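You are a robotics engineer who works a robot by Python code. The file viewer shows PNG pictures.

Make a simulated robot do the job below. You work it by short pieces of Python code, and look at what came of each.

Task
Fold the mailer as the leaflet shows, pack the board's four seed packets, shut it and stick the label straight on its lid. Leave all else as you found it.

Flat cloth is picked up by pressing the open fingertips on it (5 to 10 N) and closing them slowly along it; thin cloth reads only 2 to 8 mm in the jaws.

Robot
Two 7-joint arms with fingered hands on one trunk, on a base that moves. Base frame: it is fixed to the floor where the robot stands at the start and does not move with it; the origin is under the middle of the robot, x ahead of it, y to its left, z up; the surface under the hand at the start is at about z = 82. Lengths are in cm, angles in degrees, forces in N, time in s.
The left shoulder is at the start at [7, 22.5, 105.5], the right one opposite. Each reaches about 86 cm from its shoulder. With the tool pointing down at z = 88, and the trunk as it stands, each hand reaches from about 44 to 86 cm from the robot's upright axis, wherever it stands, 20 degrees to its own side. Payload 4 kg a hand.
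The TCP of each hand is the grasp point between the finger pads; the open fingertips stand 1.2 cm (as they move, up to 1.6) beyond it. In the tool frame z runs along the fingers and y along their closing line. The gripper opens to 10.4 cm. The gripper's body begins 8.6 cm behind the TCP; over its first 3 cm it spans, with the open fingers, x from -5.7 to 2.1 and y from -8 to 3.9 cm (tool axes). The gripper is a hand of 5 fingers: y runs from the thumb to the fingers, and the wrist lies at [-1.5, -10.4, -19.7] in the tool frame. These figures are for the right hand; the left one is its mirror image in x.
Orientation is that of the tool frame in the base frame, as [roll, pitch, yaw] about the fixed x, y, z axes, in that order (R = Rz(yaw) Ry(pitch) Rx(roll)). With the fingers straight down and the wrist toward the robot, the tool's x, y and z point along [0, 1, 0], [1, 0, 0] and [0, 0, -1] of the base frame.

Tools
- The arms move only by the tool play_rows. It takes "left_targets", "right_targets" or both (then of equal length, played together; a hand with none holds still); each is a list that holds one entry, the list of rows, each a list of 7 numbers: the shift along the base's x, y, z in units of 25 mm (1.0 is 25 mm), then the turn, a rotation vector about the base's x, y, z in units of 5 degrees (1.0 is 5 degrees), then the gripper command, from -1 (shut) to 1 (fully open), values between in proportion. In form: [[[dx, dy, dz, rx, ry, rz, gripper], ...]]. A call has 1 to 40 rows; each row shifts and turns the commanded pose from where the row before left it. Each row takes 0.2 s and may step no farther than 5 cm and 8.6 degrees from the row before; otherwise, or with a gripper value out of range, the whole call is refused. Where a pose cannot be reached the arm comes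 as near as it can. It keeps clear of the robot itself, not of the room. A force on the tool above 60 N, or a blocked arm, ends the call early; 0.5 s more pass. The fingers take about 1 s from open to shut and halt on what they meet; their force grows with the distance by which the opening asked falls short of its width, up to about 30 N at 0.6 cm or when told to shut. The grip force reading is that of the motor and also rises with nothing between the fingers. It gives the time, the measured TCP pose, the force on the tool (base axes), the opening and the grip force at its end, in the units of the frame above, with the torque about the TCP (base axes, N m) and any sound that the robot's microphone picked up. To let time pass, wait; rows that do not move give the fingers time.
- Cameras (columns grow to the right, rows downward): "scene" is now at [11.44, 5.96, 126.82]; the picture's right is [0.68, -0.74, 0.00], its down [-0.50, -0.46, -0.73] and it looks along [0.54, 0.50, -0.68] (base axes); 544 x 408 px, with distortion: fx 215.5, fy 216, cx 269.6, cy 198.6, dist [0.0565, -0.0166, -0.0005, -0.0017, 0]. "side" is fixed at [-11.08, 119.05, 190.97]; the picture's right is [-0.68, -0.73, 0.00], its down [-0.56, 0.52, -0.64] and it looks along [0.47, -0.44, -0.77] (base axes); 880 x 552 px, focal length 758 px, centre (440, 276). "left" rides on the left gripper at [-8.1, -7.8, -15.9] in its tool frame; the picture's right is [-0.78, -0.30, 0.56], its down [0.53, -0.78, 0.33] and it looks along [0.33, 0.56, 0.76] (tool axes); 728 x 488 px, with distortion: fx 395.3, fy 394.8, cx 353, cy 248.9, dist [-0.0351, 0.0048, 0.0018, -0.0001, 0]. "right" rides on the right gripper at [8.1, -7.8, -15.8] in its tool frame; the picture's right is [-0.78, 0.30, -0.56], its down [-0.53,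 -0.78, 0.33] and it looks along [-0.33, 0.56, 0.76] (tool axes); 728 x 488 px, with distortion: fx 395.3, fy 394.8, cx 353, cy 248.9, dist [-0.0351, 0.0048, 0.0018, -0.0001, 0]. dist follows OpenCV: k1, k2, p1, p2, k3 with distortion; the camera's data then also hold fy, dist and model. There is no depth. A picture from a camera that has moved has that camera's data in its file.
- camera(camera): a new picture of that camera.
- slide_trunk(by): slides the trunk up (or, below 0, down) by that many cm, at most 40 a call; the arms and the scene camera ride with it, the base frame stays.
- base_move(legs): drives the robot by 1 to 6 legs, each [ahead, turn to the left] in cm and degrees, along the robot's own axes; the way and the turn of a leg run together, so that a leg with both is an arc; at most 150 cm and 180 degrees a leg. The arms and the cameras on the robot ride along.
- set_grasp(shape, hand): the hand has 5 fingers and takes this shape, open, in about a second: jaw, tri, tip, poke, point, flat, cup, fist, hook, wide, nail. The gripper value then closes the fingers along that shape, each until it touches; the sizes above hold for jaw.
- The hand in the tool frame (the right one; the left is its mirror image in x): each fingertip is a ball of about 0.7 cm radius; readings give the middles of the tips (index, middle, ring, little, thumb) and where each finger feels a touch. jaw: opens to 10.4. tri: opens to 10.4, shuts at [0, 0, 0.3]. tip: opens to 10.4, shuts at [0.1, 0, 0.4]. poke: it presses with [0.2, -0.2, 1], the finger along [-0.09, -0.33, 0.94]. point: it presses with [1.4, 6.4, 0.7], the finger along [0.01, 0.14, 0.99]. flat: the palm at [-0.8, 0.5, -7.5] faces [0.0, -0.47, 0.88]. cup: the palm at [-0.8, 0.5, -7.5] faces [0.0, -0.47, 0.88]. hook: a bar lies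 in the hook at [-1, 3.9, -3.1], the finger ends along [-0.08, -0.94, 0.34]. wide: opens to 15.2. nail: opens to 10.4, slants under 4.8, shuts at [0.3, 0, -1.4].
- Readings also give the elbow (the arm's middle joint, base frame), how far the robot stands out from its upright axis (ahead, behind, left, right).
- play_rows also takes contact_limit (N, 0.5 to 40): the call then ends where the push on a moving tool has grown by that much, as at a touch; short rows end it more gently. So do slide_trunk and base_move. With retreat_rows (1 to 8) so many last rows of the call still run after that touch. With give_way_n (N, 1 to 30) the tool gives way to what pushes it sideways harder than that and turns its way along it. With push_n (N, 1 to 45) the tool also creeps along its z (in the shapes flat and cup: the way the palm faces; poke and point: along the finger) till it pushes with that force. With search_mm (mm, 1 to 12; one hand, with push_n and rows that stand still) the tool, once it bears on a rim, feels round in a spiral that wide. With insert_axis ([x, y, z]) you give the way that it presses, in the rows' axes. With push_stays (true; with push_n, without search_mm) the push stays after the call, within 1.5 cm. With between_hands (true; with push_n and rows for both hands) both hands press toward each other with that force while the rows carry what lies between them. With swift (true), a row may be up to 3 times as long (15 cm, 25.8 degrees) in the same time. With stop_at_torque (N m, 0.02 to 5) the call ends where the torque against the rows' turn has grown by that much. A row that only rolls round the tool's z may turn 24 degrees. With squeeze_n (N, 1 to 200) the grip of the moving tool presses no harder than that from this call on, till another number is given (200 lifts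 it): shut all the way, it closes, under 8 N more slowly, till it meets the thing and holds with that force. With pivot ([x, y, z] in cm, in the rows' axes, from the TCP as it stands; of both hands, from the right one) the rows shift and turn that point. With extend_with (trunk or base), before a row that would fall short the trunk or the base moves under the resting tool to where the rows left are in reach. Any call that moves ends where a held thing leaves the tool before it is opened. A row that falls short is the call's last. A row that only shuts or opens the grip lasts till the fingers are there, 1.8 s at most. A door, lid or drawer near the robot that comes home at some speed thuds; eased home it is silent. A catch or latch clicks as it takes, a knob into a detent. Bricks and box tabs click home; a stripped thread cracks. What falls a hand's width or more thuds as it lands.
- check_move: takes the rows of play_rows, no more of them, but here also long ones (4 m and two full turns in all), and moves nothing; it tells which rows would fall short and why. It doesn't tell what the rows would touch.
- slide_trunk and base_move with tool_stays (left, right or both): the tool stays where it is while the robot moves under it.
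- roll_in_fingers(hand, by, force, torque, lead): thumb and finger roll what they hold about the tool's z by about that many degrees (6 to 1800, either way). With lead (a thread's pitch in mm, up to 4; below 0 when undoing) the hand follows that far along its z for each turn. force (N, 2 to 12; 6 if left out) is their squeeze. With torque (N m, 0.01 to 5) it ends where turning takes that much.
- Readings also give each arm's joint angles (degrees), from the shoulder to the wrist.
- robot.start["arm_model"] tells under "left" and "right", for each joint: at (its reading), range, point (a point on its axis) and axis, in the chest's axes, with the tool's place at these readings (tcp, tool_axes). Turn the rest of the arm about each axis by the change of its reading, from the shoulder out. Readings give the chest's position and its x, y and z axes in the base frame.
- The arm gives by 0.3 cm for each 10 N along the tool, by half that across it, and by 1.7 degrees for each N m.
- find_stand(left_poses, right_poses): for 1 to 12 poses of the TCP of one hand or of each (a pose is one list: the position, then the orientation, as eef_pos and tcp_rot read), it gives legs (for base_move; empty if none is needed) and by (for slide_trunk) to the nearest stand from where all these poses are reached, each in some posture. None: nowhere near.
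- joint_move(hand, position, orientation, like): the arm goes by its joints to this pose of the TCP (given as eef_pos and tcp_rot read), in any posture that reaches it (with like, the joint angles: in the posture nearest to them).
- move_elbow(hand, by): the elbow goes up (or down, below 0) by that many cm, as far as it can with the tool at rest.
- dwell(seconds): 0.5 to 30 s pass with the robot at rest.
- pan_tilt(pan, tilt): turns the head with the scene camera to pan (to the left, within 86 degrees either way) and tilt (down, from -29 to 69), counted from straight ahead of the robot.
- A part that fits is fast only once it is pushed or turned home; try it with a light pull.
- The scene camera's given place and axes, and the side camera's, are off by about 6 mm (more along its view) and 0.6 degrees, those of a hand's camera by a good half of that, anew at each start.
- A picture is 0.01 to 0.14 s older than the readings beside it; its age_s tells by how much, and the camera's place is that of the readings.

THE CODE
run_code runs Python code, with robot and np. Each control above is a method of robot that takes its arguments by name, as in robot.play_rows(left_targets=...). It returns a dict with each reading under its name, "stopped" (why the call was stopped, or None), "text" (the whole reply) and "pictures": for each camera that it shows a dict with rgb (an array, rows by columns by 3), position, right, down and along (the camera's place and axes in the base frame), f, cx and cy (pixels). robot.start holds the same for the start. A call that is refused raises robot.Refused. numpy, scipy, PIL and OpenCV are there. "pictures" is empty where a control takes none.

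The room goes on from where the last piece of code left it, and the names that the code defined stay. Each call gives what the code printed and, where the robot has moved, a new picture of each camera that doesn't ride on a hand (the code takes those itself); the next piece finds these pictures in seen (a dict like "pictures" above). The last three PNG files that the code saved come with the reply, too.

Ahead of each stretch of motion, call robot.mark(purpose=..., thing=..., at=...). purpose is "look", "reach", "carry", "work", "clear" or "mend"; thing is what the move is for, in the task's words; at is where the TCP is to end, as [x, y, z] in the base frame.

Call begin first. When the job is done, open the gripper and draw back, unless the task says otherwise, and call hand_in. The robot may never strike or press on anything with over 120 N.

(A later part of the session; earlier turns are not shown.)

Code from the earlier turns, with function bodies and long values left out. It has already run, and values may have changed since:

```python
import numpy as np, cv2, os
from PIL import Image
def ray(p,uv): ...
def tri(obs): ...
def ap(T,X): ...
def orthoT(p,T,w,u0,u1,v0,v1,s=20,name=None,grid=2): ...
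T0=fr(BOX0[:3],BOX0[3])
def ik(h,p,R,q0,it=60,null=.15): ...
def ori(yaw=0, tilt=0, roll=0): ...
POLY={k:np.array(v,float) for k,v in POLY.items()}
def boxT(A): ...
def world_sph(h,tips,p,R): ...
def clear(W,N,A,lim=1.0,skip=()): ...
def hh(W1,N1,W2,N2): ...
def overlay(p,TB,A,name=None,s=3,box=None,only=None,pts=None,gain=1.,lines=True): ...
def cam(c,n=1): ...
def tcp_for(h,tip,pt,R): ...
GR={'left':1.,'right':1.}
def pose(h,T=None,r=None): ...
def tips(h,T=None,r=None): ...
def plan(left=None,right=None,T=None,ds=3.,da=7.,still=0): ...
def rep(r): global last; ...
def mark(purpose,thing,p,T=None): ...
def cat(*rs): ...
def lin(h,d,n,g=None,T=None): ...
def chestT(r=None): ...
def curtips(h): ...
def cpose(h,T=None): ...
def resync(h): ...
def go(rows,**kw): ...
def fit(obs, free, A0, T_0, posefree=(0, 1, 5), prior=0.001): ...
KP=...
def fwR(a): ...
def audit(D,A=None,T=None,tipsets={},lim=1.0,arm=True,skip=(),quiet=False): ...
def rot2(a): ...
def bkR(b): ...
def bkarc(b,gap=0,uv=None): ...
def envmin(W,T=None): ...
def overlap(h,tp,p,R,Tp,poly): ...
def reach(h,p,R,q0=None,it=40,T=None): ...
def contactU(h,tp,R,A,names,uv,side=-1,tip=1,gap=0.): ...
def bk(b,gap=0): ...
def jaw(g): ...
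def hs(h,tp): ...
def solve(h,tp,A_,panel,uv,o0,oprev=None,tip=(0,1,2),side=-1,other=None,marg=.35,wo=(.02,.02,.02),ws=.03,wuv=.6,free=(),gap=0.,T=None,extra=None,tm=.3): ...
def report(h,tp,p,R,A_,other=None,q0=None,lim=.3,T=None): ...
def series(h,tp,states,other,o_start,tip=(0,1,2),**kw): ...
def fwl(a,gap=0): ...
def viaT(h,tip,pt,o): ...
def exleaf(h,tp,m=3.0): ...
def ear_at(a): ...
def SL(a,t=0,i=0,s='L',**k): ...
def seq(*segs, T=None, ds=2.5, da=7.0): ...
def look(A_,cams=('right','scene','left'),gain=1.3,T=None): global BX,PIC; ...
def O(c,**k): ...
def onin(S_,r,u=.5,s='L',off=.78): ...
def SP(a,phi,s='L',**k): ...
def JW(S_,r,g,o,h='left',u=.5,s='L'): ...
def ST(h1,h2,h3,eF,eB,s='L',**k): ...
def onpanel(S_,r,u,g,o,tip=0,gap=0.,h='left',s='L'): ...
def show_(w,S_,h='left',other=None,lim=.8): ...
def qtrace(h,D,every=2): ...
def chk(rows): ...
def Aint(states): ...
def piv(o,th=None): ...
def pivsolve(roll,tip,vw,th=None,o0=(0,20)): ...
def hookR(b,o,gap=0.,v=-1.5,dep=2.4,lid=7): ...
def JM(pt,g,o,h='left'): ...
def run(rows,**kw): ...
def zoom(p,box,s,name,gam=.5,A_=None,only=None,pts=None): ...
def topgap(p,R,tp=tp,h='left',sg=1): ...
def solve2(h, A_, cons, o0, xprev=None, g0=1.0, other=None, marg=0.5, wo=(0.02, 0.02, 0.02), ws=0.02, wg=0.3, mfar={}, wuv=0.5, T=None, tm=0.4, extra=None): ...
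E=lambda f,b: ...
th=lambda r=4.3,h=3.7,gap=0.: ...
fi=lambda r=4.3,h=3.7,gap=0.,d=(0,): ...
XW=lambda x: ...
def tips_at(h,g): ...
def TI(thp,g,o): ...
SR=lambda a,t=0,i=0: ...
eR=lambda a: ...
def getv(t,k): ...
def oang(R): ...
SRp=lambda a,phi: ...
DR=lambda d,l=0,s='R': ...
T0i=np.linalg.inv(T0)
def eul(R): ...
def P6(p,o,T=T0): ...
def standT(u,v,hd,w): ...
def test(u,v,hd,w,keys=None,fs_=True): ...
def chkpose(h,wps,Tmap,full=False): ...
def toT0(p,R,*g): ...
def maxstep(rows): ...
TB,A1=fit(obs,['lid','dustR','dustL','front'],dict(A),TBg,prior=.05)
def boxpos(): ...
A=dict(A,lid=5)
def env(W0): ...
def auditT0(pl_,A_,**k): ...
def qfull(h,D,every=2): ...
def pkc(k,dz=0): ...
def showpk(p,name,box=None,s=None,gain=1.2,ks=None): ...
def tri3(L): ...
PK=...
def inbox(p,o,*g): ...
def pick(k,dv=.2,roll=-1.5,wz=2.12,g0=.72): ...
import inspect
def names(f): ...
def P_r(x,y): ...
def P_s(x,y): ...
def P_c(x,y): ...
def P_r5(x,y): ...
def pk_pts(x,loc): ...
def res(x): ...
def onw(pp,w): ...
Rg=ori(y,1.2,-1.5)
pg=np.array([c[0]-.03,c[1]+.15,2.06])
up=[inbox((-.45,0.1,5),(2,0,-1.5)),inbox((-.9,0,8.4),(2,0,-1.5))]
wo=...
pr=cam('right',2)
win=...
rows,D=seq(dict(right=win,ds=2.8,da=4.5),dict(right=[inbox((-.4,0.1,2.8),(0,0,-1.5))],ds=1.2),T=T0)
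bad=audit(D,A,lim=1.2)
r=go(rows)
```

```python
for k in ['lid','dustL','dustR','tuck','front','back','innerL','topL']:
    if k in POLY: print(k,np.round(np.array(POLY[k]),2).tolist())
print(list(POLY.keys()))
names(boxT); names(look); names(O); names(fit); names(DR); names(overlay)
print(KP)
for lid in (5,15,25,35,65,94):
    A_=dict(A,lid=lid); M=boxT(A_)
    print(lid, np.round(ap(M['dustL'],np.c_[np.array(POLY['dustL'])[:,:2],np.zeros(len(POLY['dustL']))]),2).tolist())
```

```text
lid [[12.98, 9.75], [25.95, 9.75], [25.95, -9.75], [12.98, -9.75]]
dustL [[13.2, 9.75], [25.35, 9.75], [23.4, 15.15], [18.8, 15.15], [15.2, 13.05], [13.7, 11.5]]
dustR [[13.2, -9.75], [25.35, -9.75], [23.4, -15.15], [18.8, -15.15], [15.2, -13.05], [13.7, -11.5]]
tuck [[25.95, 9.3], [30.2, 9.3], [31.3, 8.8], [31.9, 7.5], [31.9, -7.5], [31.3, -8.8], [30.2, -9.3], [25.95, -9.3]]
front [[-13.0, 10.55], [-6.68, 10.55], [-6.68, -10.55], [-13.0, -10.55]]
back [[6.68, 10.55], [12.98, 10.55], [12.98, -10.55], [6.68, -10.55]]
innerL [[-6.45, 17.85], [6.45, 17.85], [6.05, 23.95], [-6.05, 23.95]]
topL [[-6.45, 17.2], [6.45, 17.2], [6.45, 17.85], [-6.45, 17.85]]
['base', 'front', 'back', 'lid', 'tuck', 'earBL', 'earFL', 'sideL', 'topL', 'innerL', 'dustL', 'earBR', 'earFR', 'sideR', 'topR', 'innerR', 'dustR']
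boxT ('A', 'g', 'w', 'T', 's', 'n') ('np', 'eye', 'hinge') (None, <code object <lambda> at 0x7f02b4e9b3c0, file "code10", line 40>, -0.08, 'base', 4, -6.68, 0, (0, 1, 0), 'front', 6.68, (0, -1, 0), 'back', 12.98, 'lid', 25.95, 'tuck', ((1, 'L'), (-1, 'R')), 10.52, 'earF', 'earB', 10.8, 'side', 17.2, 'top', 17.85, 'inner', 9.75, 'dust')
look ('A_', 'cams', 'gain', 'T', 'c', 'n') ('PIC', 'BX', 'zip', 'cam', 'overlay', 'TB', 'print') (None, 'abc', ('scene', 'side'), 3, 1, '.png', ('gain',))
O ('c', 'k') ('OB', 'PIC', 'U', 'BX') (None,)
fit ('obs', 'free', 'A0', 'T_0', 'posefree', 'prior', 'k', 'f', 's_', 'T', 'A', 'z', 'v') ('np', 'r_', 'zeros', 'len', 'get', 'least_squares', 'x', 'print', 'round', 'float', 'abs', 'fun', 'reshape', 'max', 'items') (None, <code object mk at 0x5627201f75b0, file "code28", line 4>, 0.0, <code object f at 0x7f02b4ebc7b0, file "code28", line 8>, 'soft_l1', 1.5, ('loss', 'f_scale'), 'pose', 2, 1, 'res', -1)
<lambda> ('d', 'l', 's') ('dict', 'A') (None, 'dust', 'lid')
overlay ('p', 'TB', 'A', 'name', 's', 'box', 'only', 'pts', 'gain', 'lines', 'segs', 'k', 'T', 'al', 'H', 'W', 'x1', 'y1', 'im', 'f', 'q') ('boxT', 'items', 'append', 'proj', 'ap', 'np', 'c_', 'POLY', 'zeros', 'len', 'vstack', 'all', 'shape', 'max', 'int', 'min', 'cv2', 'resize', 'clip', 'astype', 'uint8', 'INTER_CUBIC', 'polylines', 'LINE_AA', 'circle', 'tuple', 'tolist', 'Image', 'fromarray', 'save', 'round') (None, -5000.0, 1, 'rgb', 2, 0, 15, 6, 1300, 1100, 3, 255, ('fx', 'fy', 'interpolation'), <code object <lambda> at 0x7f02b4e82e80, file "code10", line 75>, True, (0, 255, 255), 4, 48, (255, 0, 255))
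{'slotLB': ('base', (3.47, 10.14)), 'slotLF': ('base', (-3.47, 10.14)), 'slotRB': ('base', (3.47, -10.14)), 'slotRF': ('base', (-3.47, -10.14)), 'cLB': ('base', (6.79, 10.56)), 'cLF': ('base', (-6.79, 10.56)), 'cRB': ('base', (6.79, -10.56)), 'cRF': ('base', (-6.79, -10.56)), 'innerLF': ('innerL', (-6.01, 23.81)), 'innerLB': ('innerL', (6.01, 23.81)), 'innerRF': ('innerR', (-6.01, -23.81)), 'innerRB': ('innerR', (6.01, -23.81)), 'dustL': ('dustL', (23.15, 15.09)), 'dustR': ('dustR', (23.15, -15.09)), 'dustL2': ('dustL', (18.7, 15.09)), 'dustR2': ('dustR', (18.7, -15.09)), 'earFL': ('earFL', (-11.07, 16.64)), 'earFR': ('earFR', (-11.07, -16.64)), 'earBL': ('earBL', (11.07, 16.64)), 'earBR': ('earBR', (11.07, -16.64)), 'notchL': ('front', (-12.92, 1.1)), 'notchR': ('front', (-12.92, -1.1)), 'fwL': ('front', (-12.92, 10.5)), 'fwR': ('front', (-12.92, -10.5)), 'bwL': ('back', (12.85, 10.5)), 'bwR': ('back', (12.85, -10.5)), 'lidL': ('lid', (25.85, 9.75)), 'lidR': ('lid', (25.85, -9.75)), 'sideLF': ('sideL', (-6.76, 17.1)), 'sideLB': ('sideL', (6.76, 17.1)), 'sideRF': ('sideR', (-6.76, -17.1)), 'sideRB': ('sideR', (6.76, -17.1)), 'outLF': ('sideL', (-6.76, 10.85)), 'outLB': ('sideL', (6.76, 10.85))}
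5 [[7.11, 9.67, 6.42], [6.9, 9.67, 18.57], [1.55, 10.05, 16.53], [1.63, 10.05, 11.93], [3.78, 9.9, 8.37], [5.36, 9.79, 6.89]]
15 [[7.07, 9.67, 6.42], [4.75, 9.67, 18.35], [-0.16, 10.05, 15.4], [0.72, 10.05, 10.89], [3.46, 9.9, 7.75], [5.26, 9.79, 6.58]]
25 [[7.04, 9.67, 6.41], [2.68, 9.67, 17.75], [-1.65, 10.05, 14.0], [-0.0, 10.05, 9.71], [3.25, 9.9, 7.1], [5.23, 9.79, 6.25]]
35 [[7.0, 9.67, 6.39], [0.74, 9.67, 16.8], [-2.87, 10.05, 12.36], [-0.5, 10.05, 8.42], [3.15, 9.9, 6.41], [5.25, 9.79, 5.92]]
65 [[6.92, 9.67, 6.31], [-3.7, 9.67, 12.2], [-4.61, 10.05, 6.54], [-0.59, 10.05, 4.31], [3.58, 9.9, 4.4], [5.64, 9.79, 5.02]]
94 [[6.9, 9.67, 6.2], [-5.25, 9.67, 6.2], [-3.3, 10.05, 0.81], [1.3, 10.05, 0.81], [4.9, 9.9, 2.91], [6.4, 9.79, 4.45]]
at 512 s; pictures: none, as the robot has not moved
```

```python
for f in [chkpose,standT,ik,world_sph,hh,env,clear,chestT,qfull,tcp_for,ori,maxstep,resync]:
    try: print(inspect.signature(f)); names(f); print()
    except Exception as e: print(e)
am=robot.start['arm_model']['right']
print([ (j['range']) for j in am['joints']] if 'joints' in am else am)
print(np.round(T0i@chestT(),2)); print(np.round(np.linalg.inv(TB)@chestT(),2))
```

```text
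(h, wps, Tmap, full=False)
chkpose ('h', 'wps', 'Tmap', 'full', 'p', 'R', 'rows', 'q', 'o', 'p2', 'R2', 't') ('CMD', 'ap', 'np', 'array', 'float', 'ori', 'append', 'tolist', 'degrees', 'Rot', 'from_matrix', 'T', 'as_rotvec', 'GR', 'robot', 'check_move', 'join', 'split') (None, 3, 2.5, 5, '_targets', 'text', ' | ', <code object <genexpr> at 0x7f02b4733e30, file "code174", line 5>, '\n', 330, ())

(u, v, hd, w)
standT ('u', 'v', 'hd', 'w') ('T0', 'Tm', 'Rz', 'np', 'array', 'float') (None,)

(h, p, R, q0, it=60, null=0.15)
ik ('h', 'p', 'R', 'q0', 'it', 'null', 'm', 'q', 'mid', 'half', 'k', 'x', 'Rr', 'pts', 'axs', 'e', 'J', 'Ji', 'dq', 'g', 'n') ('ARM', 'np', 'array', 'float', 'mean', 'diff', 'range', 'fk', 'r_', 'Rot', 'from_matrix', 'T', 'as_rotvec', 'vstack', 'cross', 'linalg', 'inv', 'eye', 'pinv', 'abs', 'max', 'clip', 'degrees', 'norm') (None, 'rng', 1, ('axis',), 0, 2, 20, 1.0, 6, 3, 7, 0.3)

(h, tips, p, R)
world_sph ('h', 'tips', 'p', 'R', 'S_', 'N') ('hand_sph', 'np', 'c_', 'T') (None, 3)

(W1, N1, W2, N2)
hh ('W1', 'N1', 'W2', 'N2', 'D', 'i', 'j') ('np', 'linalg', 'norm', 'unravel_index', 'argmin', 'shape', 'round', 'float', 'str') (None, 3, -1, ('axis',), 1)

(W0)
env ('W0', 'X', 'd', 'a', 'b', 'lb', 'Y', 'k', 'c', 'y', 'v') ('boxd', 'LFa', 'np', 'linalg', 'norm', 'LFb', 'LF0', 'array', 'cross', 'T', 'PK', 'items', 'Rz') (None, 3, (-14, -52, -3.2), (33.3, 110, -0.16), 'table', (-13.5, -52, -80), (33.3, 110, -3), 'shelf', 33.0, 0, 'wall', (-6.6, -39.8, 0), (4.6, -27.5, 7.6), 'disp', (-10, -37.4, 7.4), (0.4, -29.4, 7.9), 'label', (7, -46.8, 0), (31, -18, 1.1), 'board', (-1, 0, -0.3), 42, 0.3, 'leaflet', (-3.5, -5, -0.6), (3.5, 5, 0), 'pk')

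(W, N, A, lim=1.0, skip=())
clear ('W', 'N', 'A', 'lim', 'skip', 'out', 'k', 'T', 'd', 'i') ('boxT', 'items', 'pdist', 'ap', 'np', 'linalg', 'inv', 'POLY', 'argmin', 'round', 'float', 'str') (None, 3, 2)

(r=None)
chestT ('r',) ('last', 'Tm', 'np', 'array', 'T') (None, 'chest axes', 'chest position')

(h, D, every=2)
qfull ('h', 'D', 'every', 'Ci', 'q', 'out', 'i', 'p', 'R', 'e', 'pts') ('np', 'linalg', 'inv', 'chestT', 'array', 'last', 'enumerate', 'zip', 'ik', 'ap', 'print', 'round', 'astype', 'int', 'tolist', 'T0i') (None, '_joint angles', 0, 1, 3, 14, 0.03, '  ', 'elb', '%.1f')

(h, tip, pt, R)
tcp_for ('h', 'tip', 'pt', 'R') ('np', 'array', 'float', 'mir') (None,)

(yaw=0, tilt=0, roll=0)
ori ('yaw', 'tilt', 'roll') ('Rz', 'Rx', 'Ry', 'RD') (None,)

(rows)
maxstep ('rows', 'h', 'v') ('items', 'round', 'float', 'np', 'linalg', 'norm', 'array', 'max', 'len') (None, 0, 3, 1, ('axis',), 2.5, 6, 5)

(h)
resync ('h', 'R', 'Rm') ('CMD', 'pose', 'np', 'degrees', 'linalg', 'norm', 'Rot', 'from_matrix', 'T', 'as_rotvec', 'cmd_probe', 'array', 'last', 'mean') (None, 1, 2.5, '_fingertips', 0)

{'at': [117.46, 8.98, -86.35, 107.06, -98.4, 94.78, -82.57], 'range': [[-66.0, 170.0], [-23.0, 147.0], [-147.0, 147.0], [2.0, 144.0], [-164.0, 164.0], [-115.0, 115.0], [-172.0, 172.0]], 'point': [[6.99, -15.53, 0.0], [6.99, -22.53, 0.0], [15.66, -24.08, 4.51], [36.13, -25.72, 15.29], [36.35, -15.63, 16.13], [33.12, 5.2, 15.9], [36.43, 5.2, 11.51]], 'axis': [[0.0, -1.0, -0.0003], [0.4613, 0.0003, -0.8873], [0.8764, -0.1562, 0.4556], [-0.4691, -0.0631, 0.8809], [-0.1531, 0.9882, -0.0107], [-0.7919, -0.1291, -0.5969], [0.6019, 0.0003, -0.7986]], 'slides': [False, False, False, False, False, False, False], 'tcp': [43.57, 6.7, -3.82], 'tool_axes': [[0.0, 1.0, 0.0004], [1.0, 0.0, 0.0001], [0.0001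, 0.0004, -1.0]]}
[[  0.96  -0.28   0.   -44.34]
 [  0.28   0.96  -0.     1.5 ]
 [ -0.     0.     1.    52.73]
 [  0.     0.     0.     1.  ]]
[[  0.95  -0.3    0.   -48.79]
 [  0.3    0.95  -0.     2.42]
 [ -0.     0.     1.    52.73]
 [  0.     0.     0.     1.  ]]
at 512 s; pictures: none, as the robot has not moved
```

```python
Hh=ap(boxT(A)['lid'],np.array([12.98,0,0]))[[0,2]]; LL=12.97; print(Hh)
def e2(a): a=np.radians(a); return np.array([np.cos(a),np.sin(a)])
def Cc(al): return Hh+LL*e2(180-al)
def onlid(al,s,off=.85): return Cc(al)-s*e2(180-al)+off*e2(90-al)
def ontuck(al,tau,r,off=.85): ps_=180-al+tau; return Cc(al)+r*e2(ps_)+off*e2(ps_-90)
def ST(al,tau,**k): return dict(A,lid=180-al-A['back'],tuck=tau,**k)
def hF(F,t,g,v=0,yaw=0):   # pose from index/middle tip place
    j=jaw(g); tp=(np.array(j[0])+np.array(j[1]))/2; tp[0]=0; R=ori(yaw,t,0); return (np.array([F[0],v,F[1]])-R@tp,R,g)
def hT(Th,t,g,v=0,yaw=0):
    tp=np.array(jaw(g)[4]); R=ori(yaw,t,0); return (np.array([Th[0],v,Th[1]])-R@tp,R,g)
def hP(al,tau,r,t,g=-1,v=0):
    P=ontuck(al,tau,r,0); R=ori(0,t,0); return (np.array([P[0],v,P[1]])-R@np.array([0,0,.33]),R,g)
G=.34
def straddle(al,Th,g=G):
    j=np.array(jaw(g)); d=(j[0,1]+j[1,1])/2-j[4,1]
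    from scipy.optimize import brentq
    s=brentq(lambda s:np.linalg.norm(onlid(al,s)-Th)-d,0,12); F=onlid(al,s); t=np.degrees(np.arctan2(*(F-Th)[::-1]))
    return hT(Th,t+.9,g),s,t
KEY=[('pre',(np.array([3.0,-1,25.6]),ori(0,28,0),-.3),ST(89,0)),('pinch',hP(89,0,4.1,28,v=-1),ST(89,0))]
for tau,t in ((30,40),(60,55),(95,70)): KEY.append(('fold%d'%tau,hP(89,tau,4.1,t,v=-1),ST(89,tau)))
KEY+=[('P0',hF((3.9,23.7),60,G),ST(89,47)),('P1',hF((6.2,22.0),42,G),ST(89,47)),('P2',hF((8.1,19.8),25,G),ST(89,47)),('P3',hF(onlid(89,1.6),15,G),ST(89,47))]
for al,t in ((70,12),(50,8),(38,5),(28,2)): KEY.append(('pull%d'%al,hF(onlid(al,1.6),t,G),ST(al,47)))
for al,tau,r in ((28,47,4.2),(28,70,3.8),(28,88,3.3),(27,102,3),(20,101,2.4),(14,98,1.7)):
    h_,s,t=straddle(al,ontuck(al,tau,r)); KEY.append(('push%d/%d'%(al,tau),h_,ST(al,tau))); print(al,tau,round(s,1),round(t,1))
KEY.append(('home',hF((1.5,7.1),0,G),ST(0,86)))
Ci=np.linalg.inv(chestT()); q=np.array(last['right_joint angles'])
for n,(p,R,g),A_ in KEY:
    M=Ci@TB; o=ik('right',ap(M,p),M[:3,:3]@R,q); q=o[0]
    W,N=world_sph('right',np.array(jaw(g)),p,R)
    print(n,np.round(p,1),np.round(q).astype(int),np.round(o[1],2),clear(W,N,A_,.5))
```

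```text
[7.03947797 6.20325732]
28 47 4.2 -4.6
28 70 5.2 1.4
28 88 6.4 1.4
27 102 7.2 1.1
20 101 7.3 3.6
14 98 7.4 4.4
pre [ 3.  -1.  25.6] [  2  15 -27 134 -31 -82  41] 0.0 {}
pinch [ 6.6 -1.  23.6] [  4  17 -25 127 -28 -77  44] 0.0 {'tuck': (-0.66, 'little')}
fold30 [ 4.5 -1.  22.9] [ -5  19 -30 127 -47 -65  57] 0.0 {'tuck': (-0.15, 'index')}
fold60 [ 3.  -1.  21.3] [ -9  23 -37 119 -76 -60  83] 0.0 {'tuck': (-0.13, 'index')}
fold95 [ 2.4 -1.  18.9] [ -3  28 -49 104 -96 -72 106] 0.0 {'tuck': (-0.17, 'index')}
P0 [ 1.5  0.  20.3] [ -7  25 -44 114 -85 -66  91] 0.0 {}
P1 [ 2.9  0.  19.5] [ -7  19 -34 122 -57 -63  67] 0.0 {}
P2 [ 4.2  0.  18.4] [  0  17 -29 124 -32 -74  50] 0.0 {}
P3 [ 3.6  0.  16.9] [  4  17 -27 122 -21 -82  47] 0.0 {'lid': (-0.31, 'little'), 'tuck': (-0.32, 'little')}
pull70 [-0.2  0.  16.7] [  0  15 -28 127 -22 -86  46] 0.0 {'lid': (-0.03, 'index'), 'tuck': (0.36, 'little')}
pull50 [-3.8  0.  15.2] [ -4  15 -29 130 -23 -88  46] 0.0 {'lid': (-0.0, 'index')}
pull38 [-5.6  0.  13.9] [ -6  15 -30 130 -22 -89  47] 0.0 {'lid': (0.02, 'middle'), 'tuck': (-0.0, 'thumb')}
pull28 [-6.8  0.  12.5] [ -7  16 -31 129 -20 -90  48] 0.0 {'lid': (0.02, 'middle')}
push28/47 [-4.4  0.  11.7] [  2  20 -31 124  -8 -94  51] 0.0 {'lid': (0.01, 'middle'), 'tuck': (0.07, 'thumb')}
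push28/70 [-3.6  0.  10.8] [ -1  20 -32 123 -15 -87  53] 0.0 {'lid': (0.02, 'middle'), 'tuck': (0.1, 'thumb')}
push28/88 [-2.6  0.  10.3] [  0  20 -32 121 -14 -86  53] 0.0 {'lid': (0.02, 'middle'), 'tuck': (0.12, 'thumb')}
push27/102 [-1.9  0.   9.8] [  1  21 -33 119 -13 -85  54] 0.0 {'lid': (0.02, 'middle'), 'tuck': (0.13, 'thumb')}
push20/101 [-2.1  0.   9. ] [ -1  21 -33 119 -17 -81  55] 0.0 {'lid': (0.02, 'middle'), 'tuck': (0.13, 'thumb')}
push14/98 [-2.4  0.   8.4] [ -2  20 -33 118 -19 -80  56] 0.0 {'lid': (0.03, 'middle'), 'tuck': (0.13, 'thumb')}
home [-2.7  0.   7.5] [  1  22 -34 116 -12 -83  56] 0.0 {'front': (0.27, 'thumb'), 'lid': (0.08, 'middle')}
at 512 s; pictures: none, as the robot has not moved
```

```python
tl=np.array([[-0.62,-0.08,0.33],[1.05,0.51,0.37],[2.8,0.3,-0.04],[4.32,0.69,-1.13],[0.29,0.2,-0.13]])
print(np.round(curtips('left'),2).tolist())
RW=[world_sph('right',np.array(jaw(g)),p,R) for n,(p,R,g),A_ in KEY]
states=[ST(al,tau) for al,tau in ((89,0),(89,95),(75,47),(60,47),(45,47),(28,47),(27,102),(14,98),(7,92),(0,86))]
out=[]
ql=np.array(last['left_joint angles'])
for yaw in (0,-15,-30,-45,-60,-75):
  for tilt in (0,10,20,30,40):
    for roll in (0,-8,-16,-24):
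      R=ori(yaw,tilt,roll); tp=curtips('left')[0]
      p=np.array([0,10.7,7.3])-R@np.array(tp)
      W,N=world_sph('left',curtips('left'),p,R); N=np.array(N)
      m=W[:,2]>8.3
      c=9;cn=''
      for A_ in states:
          d=clear(W[m],N[m],A_,3,skip=('topL','sideL','innerL','earFL','earBL','back','front','base'))
          for k,v in d.items():
              if v[0]<c: c,cn=v[0],k+' '+v[1]
      h_=min(hh(W,N,w,n)[0] for w,n in RW)
      M=Ci@TB; o=ik('left',ap(M,p),M[:3,:3]@R,ql)
      lean=np.degrees(np.arccos(-R[2,2]))
      e=env(np.c_[ap(T0i@TB,W[:,:3]),W[:,3]])['leaflet'].min()
      out.append((yaw,tilt,roll,round(c,2),cn,h_,round(float(o[1]),2),round(lean),round(e,1),np.round((p+curtips('left')@R.T)[[1,4]],1).tolist()))
for o in out:
    if o[3]>.1 and o[5]>2.5 and o[6]<.1 and o[7]<32: print(o)
```

```text
[[0.62, -0.08, 0.33], [-1.01, 0.54, 0.39], [-2.8, 0.3, -0.04], [-4.32, 0.69, -1.13], [-0.29, 0.24, -0.15]]
at 512 s; pictures: none, as the robot has not moved
```

```python
out=[]
for yaw in (0,-15,-30,-45,-60,-75):
  for tilt in (0,10,20,30,40):
    for roll in (0,-8,-16,-24):
      R=ori(yaw,tilt,roll)
      p=np.array([0,10.7,7.3])-R@tl[0]
      W,N=world_sph('left',curtips('left'),p,R); N=np.array(N)
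      m=W[:,2]>8.3
      c=9;cn=''
      for A_ in states:
          d=clear(W[m],N[m],A_,3,skip=('topL','sideL','innerL','earFL','earBL','back','front','base'))
          for k,v in d.items():
              if v[0]<c: c,cn=v[0],k+' '+v[1]
      h_=min(hh(W,N,w,n)[0] for w,n in RW)
      M=Ci@TB; o=ik('left',ap(M,p),M[:3,:3]@R,ql)
      lean=np.degrees(np.arccos(-R[2,2]))
      e=env(np.c_[ap(T0i@TB,W[:,:3]),W[:,3]])['leaflet'].min()
      out.append((yaw,tilt,roll,round(c,2),cn,h_,round(float(o[1]),2),round(lean),round(float(e),1),np.round((p+tl@R.T)[[1,4]],1).tolist()))
for o in out:
    if o[3]>-.15 and o[5]>1.5 and o[6]<.1 and o[7]<36: print(o)
```

```text
at 512 s; pictures: none, as the robot has not moved
```

```python
for o in out:
    if o[2] in (-8,-24) and o[1] in (0,20,40): print(o)
```

```text
(0, 0, -8, -0.15, 'dustL index', -1.5, 0.0, 8, 11.4, [[0.6, 12.3, 7.0], [0.3, 11.7, 7.6]])
(0, 0, -24, 0.26, 'dustL index', -1.4, 0.0, 24, 9.6, [[0.6, 12.2, 6.6], [0.3, 11.7, 7.4]])
(0, 20, -8, -0.14, 'dustL index', -1.0, 0.0, 21, 11.9, [[0.6, 12.4, 7.2], [0.1, 11.7, 7.7]])
(0, 20, -24, 0.18, 'dustL index', -2.3, 0.0, 31, 10.0, [[0.6, 12.3, 6.8], [0.1, 11.7, 7.4]])
(0, 40, -8, -0.14, 'dustL index', -2.3, 0.0, 41, 12.6, [[0.5, 12.4, 7.4], [-0.1, 11.7, 7.7]])
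(0, 40, -24, 0.21, 'dustL index', -3.0, 0.0, 46, 10.9, [[0.5, 12.4, 6.9], [-0.1, 11.7, 7.4]])
(-15, 0, -8, -0.73, 'dustL index', -2.7, 0.0, 8, 11.8, [[1.0, 12.1, 7.0], [0.5, 11.6, 7.6]])
(-15, 0, -24, -0.1, 'dustL index', 0.4, 0.0, 24, 9.2, [[1.0, 12.0, 6.6], [0.5, 11.6, 7.4]])
(-15, 20, -8, -0.36, 'dustL index', -2.1, 0.0, 21, 11.6, [[1.0, 12.2, 7.2], [0.4, 11.6, 7.7]])
(-15, 20, -24, 0.02, 'dustL index', -0.0, 0.0, 31, 9.5, [[1.0, 12.1, 6.8], [0.4, 11.7, 7.4]])
(-15, 40, -8, -0.18, 'dustL index', -1.9, 0.0, 41, 11.5, [[0.9, 12.2, 7.4], [0.2, 11.7, 7.7]])
(-15, 40, -24, 0.17, 'dustL index', -0.4, 0.0, 46, 9.7, [[0.9, 12.2, 6.9], [0.2, 11.7, 7.4]])
(-30, 0, -8, -1.32, 'dustL palm', -2.4, 0.0, 8, 11.6, [[1.3, 11.8, 7.0], [0.7, 11.4, 7.6]])
(-30, 0, -24, -0.57, 'dustL index', 2.6, 0.0, 24, 7.9, [[1.3, 11.7, 6.6], [0.8, 11.4, 7.4]])
(-30, 20, -8, -0.64, 'dustL index', -0.0, 0.0, 21, 11.0, [[1.3, 11.9, 7.2], [0.6, 11.5, 7.7]])
(-30, 20, -24, -0.16, 'dustL index', 3.1, 0.0, 31, 8.4, [[1.3, 11.8, 6.8], [0.6, 11.6, 7.4]])
(-30, 40, -8, -0.23, 'dustL index', 1.9, 0.0, 41, 10.5, [[1.3, 11.9, 7.4], [0.4, 11.6, 7.7]])
(-30, 40, -24, 0.09, 'dustL index', 3.7, 0.0, 46, 8.6, [[1.2, 11.9, 6.9], [0.5, 11.6, 7.4]])
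(-45, 0, -8, -1.46, 'dustL palm', -0.0, 0.0, 8, 10.4, [[1.6, 11.4, 7.0], [0.9, 11.2, 7.6]])
(-45, 0, -24, -1.06, 'dustL index', 4.7, 0.0, 24, 5.5, [[1.5, 11.4, 6.6], [0.9, 11.2, 7.4]])
(-45, 20, -8, -0.92, 'dustL index', 3.8, 0.0, 21, 9.4, [[1.6, 11.5, 7.2], [0.8, 11.3, 7.7]])
(-45, 20, -24, -0.39, 'dustL index', 6.2, 0.0, 31, 6.1, [[1.5, 11.4, 6.8], [0.8, 11.4, 7.4]])
(-45, 40, -8, -0.28, 'dustL index', 6.2, 0.0, 41, 8.4, [[1.5, 11.6, 7.4], [0.6, 11.4, 7.7]])
(-45, 40, -24, -0.01, 'dustL index', 7.8, 0.0, 46, 6.5, [[1.5, 11.5, 6.9], [0.7, 11.5, 7.4]])
(-60, 0, -8, -1.43, 'dustL palm', 2.5, 0.0, 8, 8.6, [[1.7, 11.0, 7.0], [1.0, 10.9, 7.6]])
(-60, 0, -24, -1.2, 'dustL palm', 6.4, 0.0, 24, 3.1, [[1.6, 10.9, 6.6], [1.0, 11.0, 7.4]])
(-60, 20, -8, -1.04, 'dustL index', 6.9, 0.0, 21, 6.6, [[1.7, 11.0, 7.2], [0.9, 11.1, 7.7]])
(-60, 20, -24, -0.72, 'dustL index', 7.8, 0.0, 31, 2.8, [[1.7, 11.0, 6.8], [1.0, 11.1, 7.4]])
(-60, 40, -8, -0.33, 'dustL index', 8.4, 0.0, 41, 5.0, [[1.7, 11.1, 7.4], [0.8, 11.3, 7.7]])
(-60, 40, -24, -0.13, 'dustL index', 8.6, 0.0, 46, 2.8, [[1.7, 11.1, 6.9], [0.9, 11.3, 7.4]])
(-75, 0, -8, -1.36, 'dustL palm', 4.8, 0.0, 8, 6.7, [[1.7, 10.6, 7.0], [1.0, 10.7, 7.6]])
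(-75, 0, -24, -1.51, 'dustL palm', 5.5, 0.0, 24, 2.5, [[1.6, 10.5, 6.6], [1.1, 10.7, 7.4]])
(-75, 20, -8, -1.17, 'dustL middle', 6.5, 0.0, 21, 3.4, [[1.8, 10.6, 7.2], [1.0, 10.9, 7.7]])
(-75, 20, -24, -1.1, 'dustL middle', 6.9, 0.0, 31, -0.9, [[1.7, 10.6, 6.8], [1.0, 10.9, 7.4]])
(-75, 40, -8, -0.65, 'dustL middle', 7.8, 0.0, 41, 1.2, [[1.8, 10.7, 7.4], [0.9, 11.0, 7.7]])
(-75, 40, -24, -0.48, 'dustL middle', 8.1, 0.0, 46, -1.1, [[1.7, 10.7, 6.9], [1.0, 11.0, 7.4]])
at 512 s; pictures: none, as the robot has not moved
```

```python
V=2.0
RH=ori(-45,35,-22); pH=np.array([0,10.65,7.3])-RH@tl[0]; print(np.round(pH,2),np.round(pH+tl@RH.T,2).tolist())
pPin,RPin,_=hP(89,0,4.1,28,v=V)
wr=[((-.5,.1,5.2),ori(0,0,-1.5)),((-1.2,.3,9),ori(0,2,-1),.5),((-1.5,1,14.5),ori(0,9,0),.1),((-.3,1.8,21.5),ori(0,21,0),-.3),((3.2,V,25.6),ori(0,28,0)),((5.6,V,25.6),RPin),(pPin,RPin)]
wl=[((-2.5,16.5,11),ori(-32,22,-14)),(pH+np.array([-.3,.8,2.2]),RH),(pH+np.array([0,0,.9]),RH)]
GRs=GR['right']; GR['right']=.6
rows,D=plan(left=wl,right=wr,ds=3.0,da=6)
GR['right']=GRs
bad=audit(D,A,lim=1.0,tipsets={'right':jaw(.1)}); print(chk(rows),maxstep(rows)); print(qtrace('right',D,2)); print(qtrace('left',D,3))
print([round(x[6],2) for x in rows['right_targets'][0]])
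WL,NL=world_sph('left',curtips('left'),pH,RH)
for n,(p,R,g),A_ in KEY:
    p=p.copy(); p[1]=V
    W,N=world_sph('right',np.array(jaw(g)),p,R); print(n,hh(WL,NL,W,N),end='; ')
```

```text
[ 0.4  11.23  7.36] [[-0.0, 10.65, 7.3], [1.53, 11.47, 6.96], [2.45, 12.96, 6.5], [3.53, 14.47, 6.97], [0.71, 11.41, 7.46]]
rows 10 {'right front': (0.92, 'thumb', 0), 'right tuck': (0.5, 'middle', 8), 'left sideL': (0.89, 'middle', 10), 'left topL': (0.89, 'middle', 10), 'left dustL': (0.45, 'index', 10)}
every row is in reach [('left_targets', 1.5, 3.1, 10), ('right_targets', 2.9, 4.9, 10)]
[[3, -36, -13, -76, 58], [4, -35, -12, -84, 56], [4, -36, -18, -89, 56], [6, -38, -27, -91, 54], [9, -37, -31, -89, 51], [11, -34, -29, -82, 52]]
[[31, -63, 32, -36, 28], [35, -69, 44, -23, 18], [50, -91, 69, -2, 6], [63, -115, 60, 22, 29]]
[0.59, 0.51, 0.32, 0.12, -0.05, -0.21, -0.3, -0.3, -0.3, -0.3]
pre (13.3, 'palm', 'thumb'); pinch (13.2, 'palm', 'thumb'); fold30 (10.3, 'cam', 'cam'); fold60 (6.1, 'cam', 'cam'); fold95 (5.1, 'cam', 'cam'); P0 (5.4, 'cam', 'cam'); P1 (7.3, 'cam', 'cam'); P2 (9.2, 'index', 'thumb'); P3 (9.0, 'index', 'thumb'); pull70 (9.4, 'index', 'index'); pull50 (8.3, 'index', 'index'); pull38 (8.0, 'index', 'index'); pull28 (7.9, 'index', 'index'); push28/47 (7.0, 'index', 'index'); push28/70 (6.9, 'index', 'index'); push28/88 (6.9, 'index', 'index'); push27/102 (6.9, 'index', 'index'); push20/101 (6.8, 'index', 'index'); push14/98 (6.4, 'cam', 'cam'); home (6.6, 'index', 'index');
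at 512 s; pictures: scene, side
```

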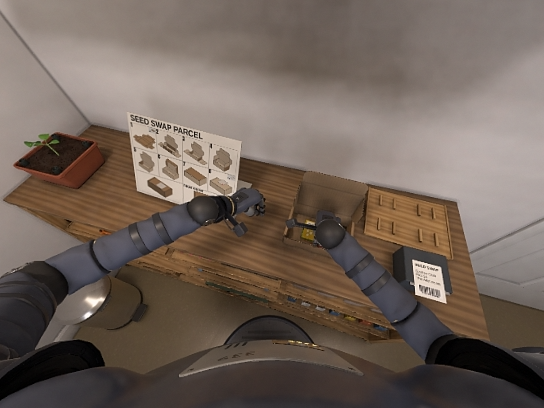

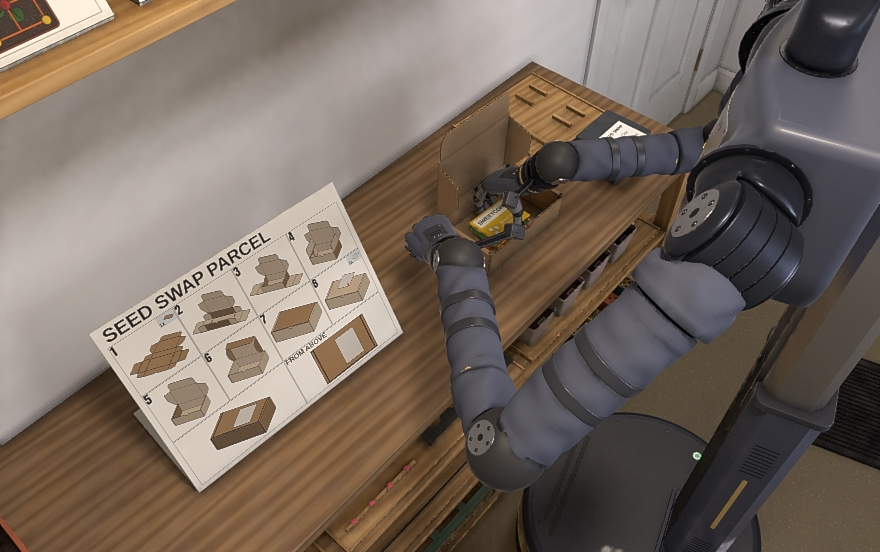

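```python
def quant(rows,h,g0):
    g=g0; rw=rows[h+'_targets'][0]; gf=rw[-1][6]
    for x in rw:
        if abs(x[6]-g)>=.07 and (abs(x[6]-gf)>=.07 or x[6]==gf): g=x[6]
        x[6]=float(g)
    return rows
RH=ori(-42,36,-16); pH=np.array([0,10.68,7.3])-RH@tl[0]; print(np.round(pH,2),np.round(pH+tl@RH.T,2).tolist())
WL,NL=world_sph('left',curtips('left'),pH,RH)
print(min(hh(WL,NL,*world_sph('right',np.array(jaw(g)),np.array([p[0],V,p[2]]),R))[0] for n,(p,R,g),A_ in KEY))
mark('clear','seed packet SWEETCORN',(-1.2,.3,9))
r=run(lin('right',(0,0,0),1,g=.6),squeeze_n=200)
wr=[((-.5,.1,5.4),ori(0,0,-1.5),.6),((-1.2,.3,9),ori(0,2,-1),.6),((-1.5,1,14.5),ori(0,9,0),.15),((-.3,1.8,21.5),ori(0,21,0),-.3),((3.2,V,25.8),ori(0,28,0)),((5.6,V,25.7),RPin),(pPin,RPin)]
wl=[((-2.5,16.5,11),ori(-32,22,-12)),(pH+np.array([-.3,.8,2.2]),RH),(pH+np.array([0,0,.9]),RH)]
rows,D=plan(left=wl,right=wr,ds=2.4,da=6); rows=quant(rows,'right',.6)
bad=audit(D,A,lim=.6,tipsets={'right':jaw(.1)}); print([round(x[6],2) for x in rows['right_targets'][0]])
mark('reach','mailer: front flap of the lid, and left wall',pPin)
r=go(rows)
print(np.round(tips('right',TB),2).tolist()); print(np.round(tips('left',TB),2).tolist())
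look(A)
```

```text
[ 0.36 11.27  7.43] [[0.0, 10.68, 7.3], [1.5, 11.6, 7.14], [2.36, 13.17, 6.86], [3.3, 14.7, 7.51], [0.65, 11.47, 7.57]]
3.2
t 513.1 stopped: None
  left tcp [-3.65 19.67 11.44] F [ 0.2  0.7 -0.1] gap 0.0 gripF 29.9 q [32, 38, -64, 106, 32, -36, 28]
  right tcp [-0.5   0.05  2.94] F [-0.2 -0.8 -0.1] gap 8.32 gripF 0.0 q [4, 22, -35, 106, -11, -75, 57]
  >> left_mean force: [0.09, 0.16, -0.14] | right_mean force: [-0.05, -0.05, -0.23] | right joints allow a turn about the tool's z of: [70.0, -240.0]
rows 13 {'left dustL': (0.5, 'index', 13)}
[0.6, 0.6, 0.6, 0.38, 0.2, 0.04, -0.1, -0.1, -0.3, -0.3, -0.3, -0.3, -0.3]
t 516.3 stopped: None
  left tcp [ 0.35 11.22  8.26] F [ 0.7 -0.5  0.3] gap 0.0 gripF 29.5 q [50, 28, -97, 81, 54, 12, 18]
  right tcp [ 6.51  2.17 23.7 ] F [0.  0.1 0.4] gap 3.68 gripF 0.0 q [14, 23, -38, 124, -26, -85, 55]
  >> left joints allow a turn about the tool's z of: [280.0, -10.0] | right joints allow a turn about the tool's z of: [70.0, -300.0]
[[8.88, 2.71, 24.54], [9.04, 1.09, 24.64], [8.75, -0.51, 24.85], [8.48, -2.17, 26.03], [4.3, 2.1, 22.19]]
[[-0.01, 10.63, 8.13], [1.5, 11.5, 7.98], [2.35, 13.12, 7.69], [3.29, 14.65, 8.35], [0.66, 11.41, 8.43]]
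{'right': ((0, 214, 523, 488), 2.486), 'scene': ((267, 154, 384, 276), 6), 'left': ((182, 0, 721, 488), 2.254)}
at 516 s; pictures: scene, side, a.png, b.png, c.png
```

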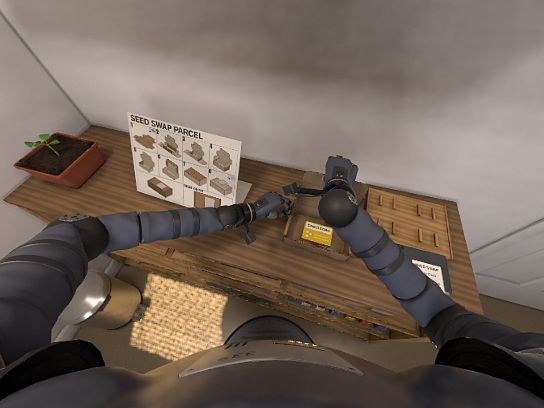

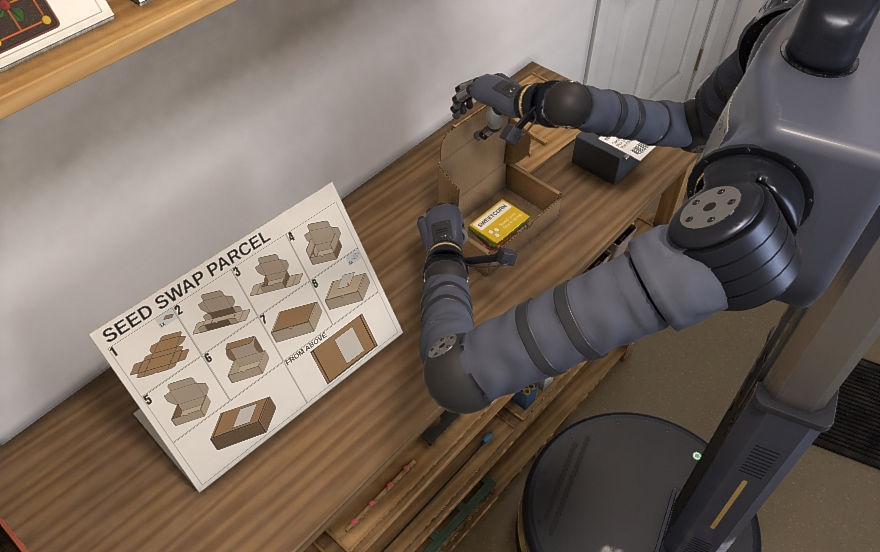

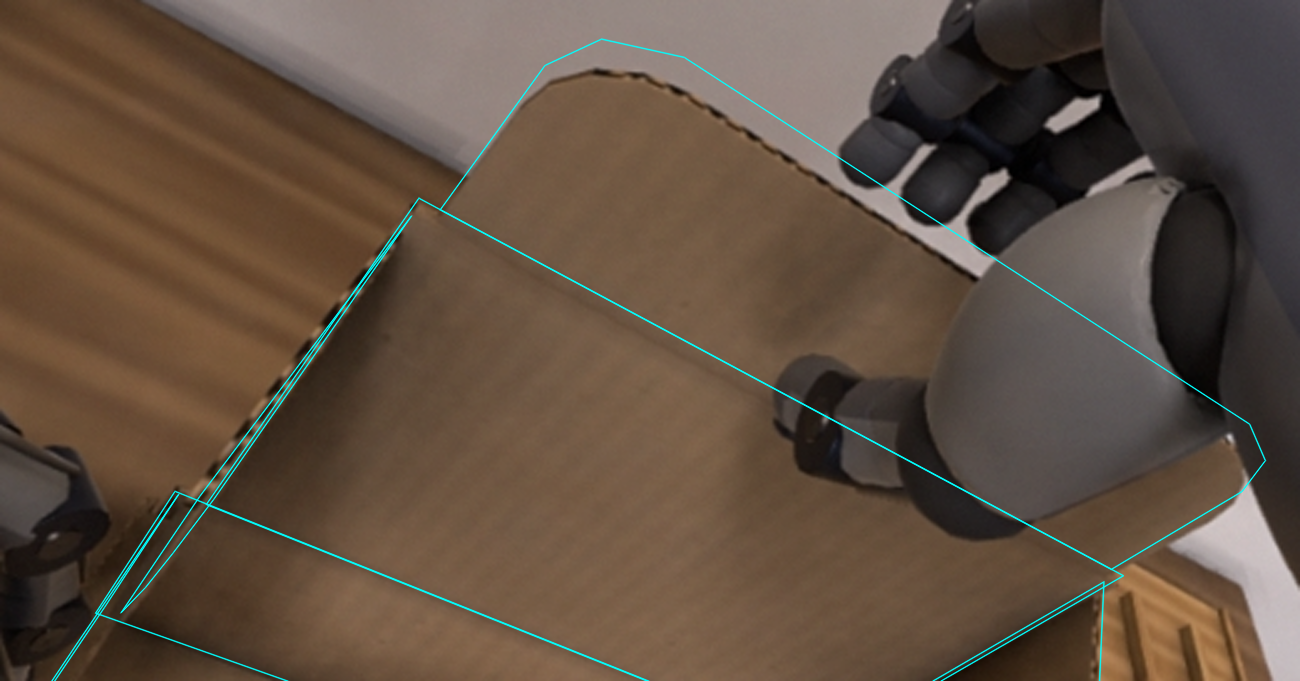

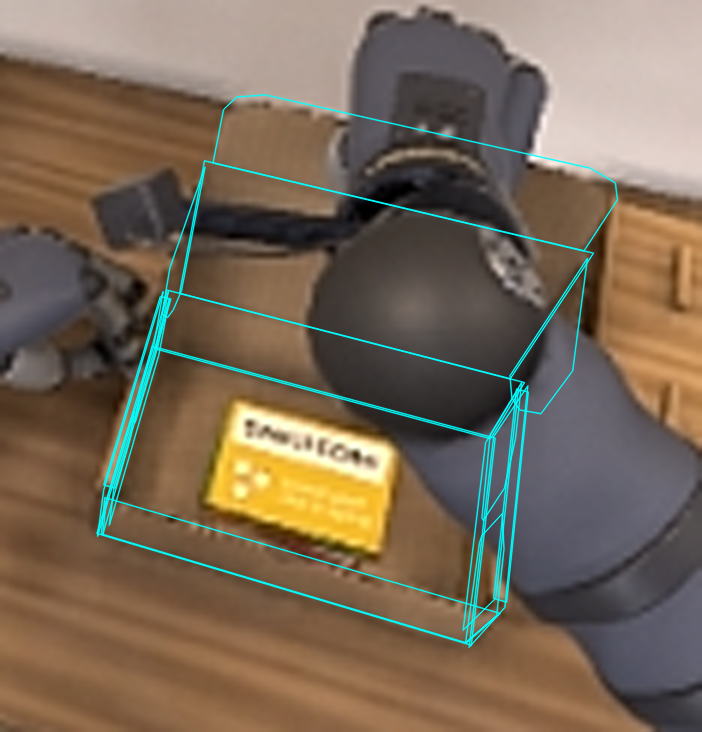

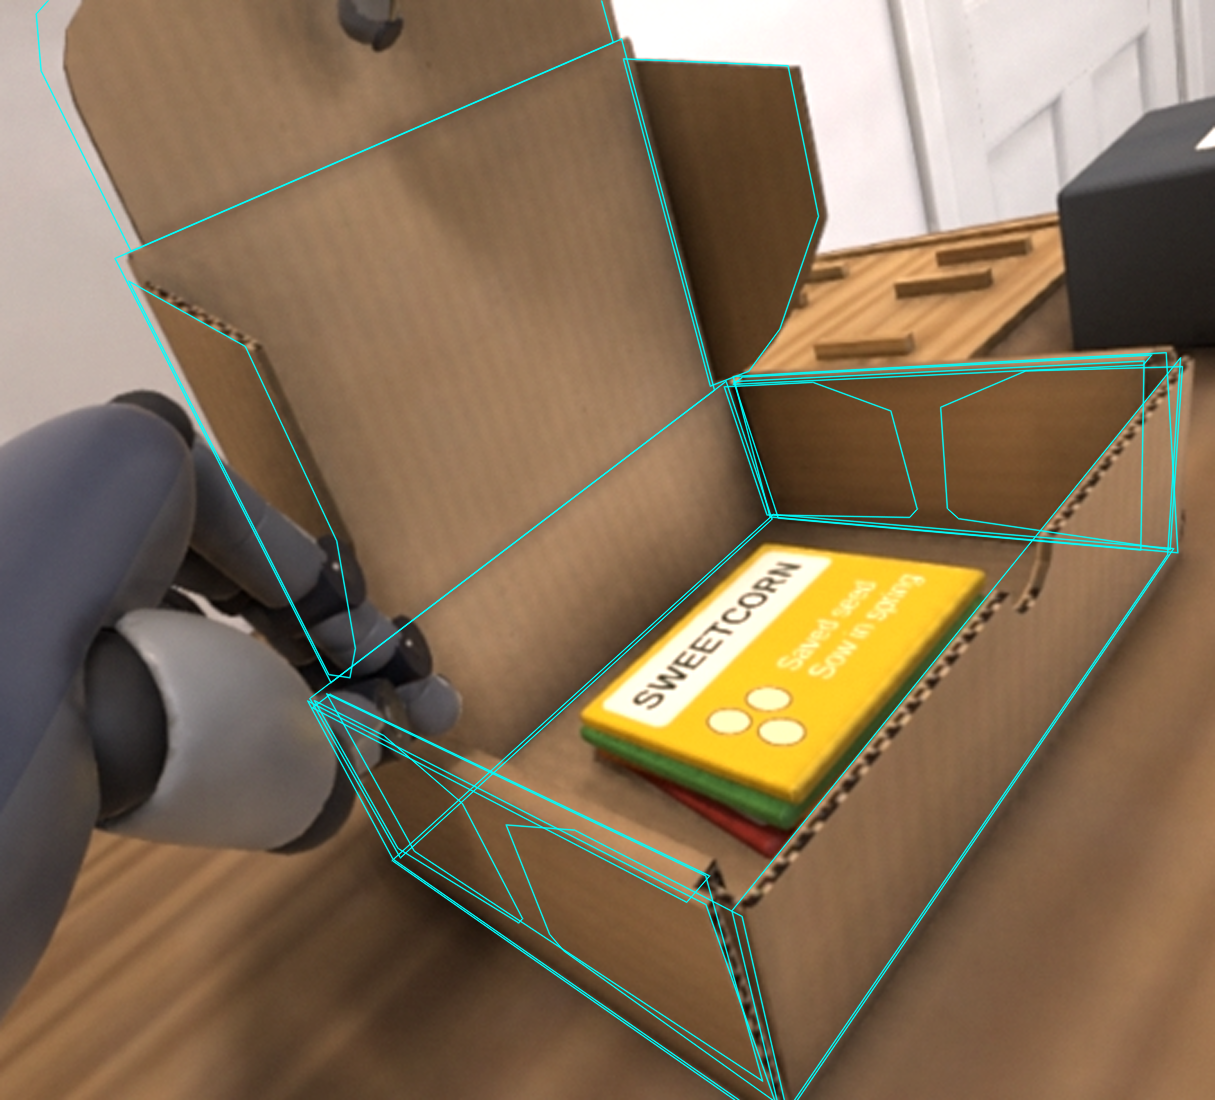

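```python
pl_=cam('left',3); pr=cam('right',3); pc=cam('scene',3)
orthoT(pl_,TB,6.45,-9,4,7,14,s=70,name='a.png',grid=1)
orthoT(pc,TB,6.45,-9,9,-13,14,s=35,name='b.png',grid=1)
# flap top edge from the right camera, cut with the lid's plane
Ml=TB@boxT(A)['tuck']; Mi=np.linalg.inv(Ml)
def onpanel(p,uv,M,z=0):
    Mi=np.linalg.inv(M); o=ap(Mi,np.array(p['position'],float)); d=Mi[:3,:3]@ray(p,np.array(uv,float)); t=(z-o[2])/d[2]; return o+t*d
for x,y in [(690,97),(800,168),(975,278),(415,208),(610,313),(440,207)]:
    print(np.round(onpanel(pr,(x/2.486,214+y/2.486),Ml),2))
print(np.round(ap(np.linalg.inv(TB),np.array(pl_['position'])),1))
for nm,obs in [('lidL',[(pr,(415/2.486,214+207/2.486)),(pl_,(182+130/2.254,256/2.254))]),('lidR',[(pr,(1125/2.486,214+580/2.486)),(pl_,(182+630/2.254,40/2.254))])]:
    X,rs=tri(obs); print(nm,np.round(ap(np.linalg.inv(TB),X),2),rs)
```

```text
[31.26  6.94  0.  ]
[31.24  4.5   0.  ]
[31.26  0.17  0.  ]
[25.66  9.67 -0.  ]
[25.66  5.29  0.  ]
[26.   9.3 -0. ]
[-15.2  17.7  18.5]
lidL [ 6.57  9.58 19.08] [array([1.4, 2.1]), array([-2.3,  0.3])]
lidR [  6.83 -10.1   18.99] [array([0.6, 0.9]), array([-0.8,  0.4])]
at 516 s; pictures: a.png, b.png
```

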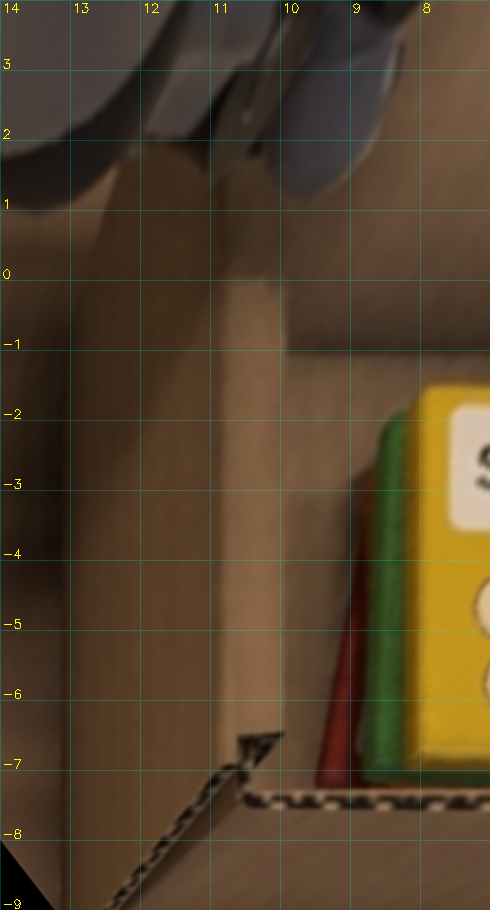

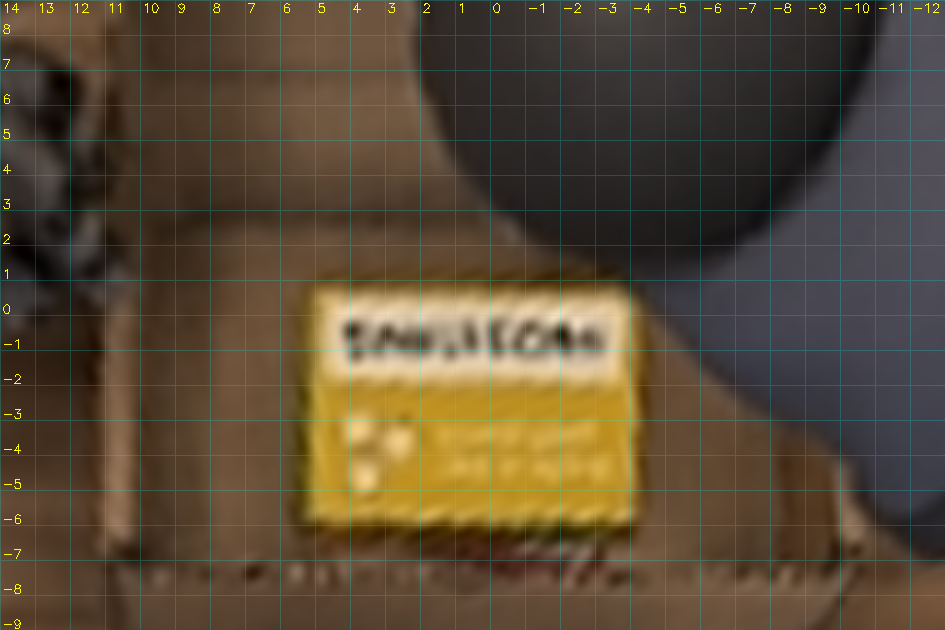

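```python
Hh=np.array([6.95,6.1])
mark('work','mailer: hold the left wall, pinch the front flap',(6.55,V,23.4))
lr=cat(lin('left',(0,0,-.7),1),lin('left',(0,0,-.65),2),lin('left',(0,0,0),3))
rr=cat(lin('right',(0,0,-.25),1),lin('right',(0,0,0),2),lin('right',(0,0,0),3,g=-1))
r=run({**lr,**rr})
print(np.round(tips('right',TB),2).tolist()); print(np.round(tips('left',TB),2).tolist())
look(A,cams=('right','left'))
```

```text
t 519.3 stopped: None
  left tcp [ 0.48 11.26  7.16] F [1.  0.6 4. ] gap 0.0 gripF 4.7 q [50, 27, -98, 78, 53, 14, 19]
  right tcp [ 6.61  1.96 23.36] F [-1.1 -1.4  0.3] gap 0.0 gripF 29.6 q [14, 24, -38, 124, -26, -84, 55]
  >> left_mean force: [-0.83, 0.94, 5.02] | right_mean force: [-0.48, -0.42, 0.57] | right_touch: [[0.61, 0.05, 0.16], [-1.28, -0.04, 0.03], [-2.75, 0.06, -0.1], [-4.4, 0.47, -1.43], [0.04, -0.37, 0.39]] | left joints allow a turn about the tool's z of: [270.0, -10.0] | right joints allow a turn about the tool's z of: [70.0, -300.0]
[[7.08, 2.54, 23.29], [7.08, 0.64, 23.25], [7.08, -0.88, 23.39], [6.88, -2.31, 24.84], [5.92, 1.97, 22.81]]
[[0.16, 10.58, 7.03], [1.79, 11.59, 6.74], [2.33, 13.21, 6.44], [3.1, 14.95, 7.0], [0.83, 11.4, 7.19]]
{'right': ((0, 205, 526, 488), 2.471), 'left': ((171, 0, 723, 488), 2.254)}
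at 519 s; pictures: scene, side, a.png, b.png
```

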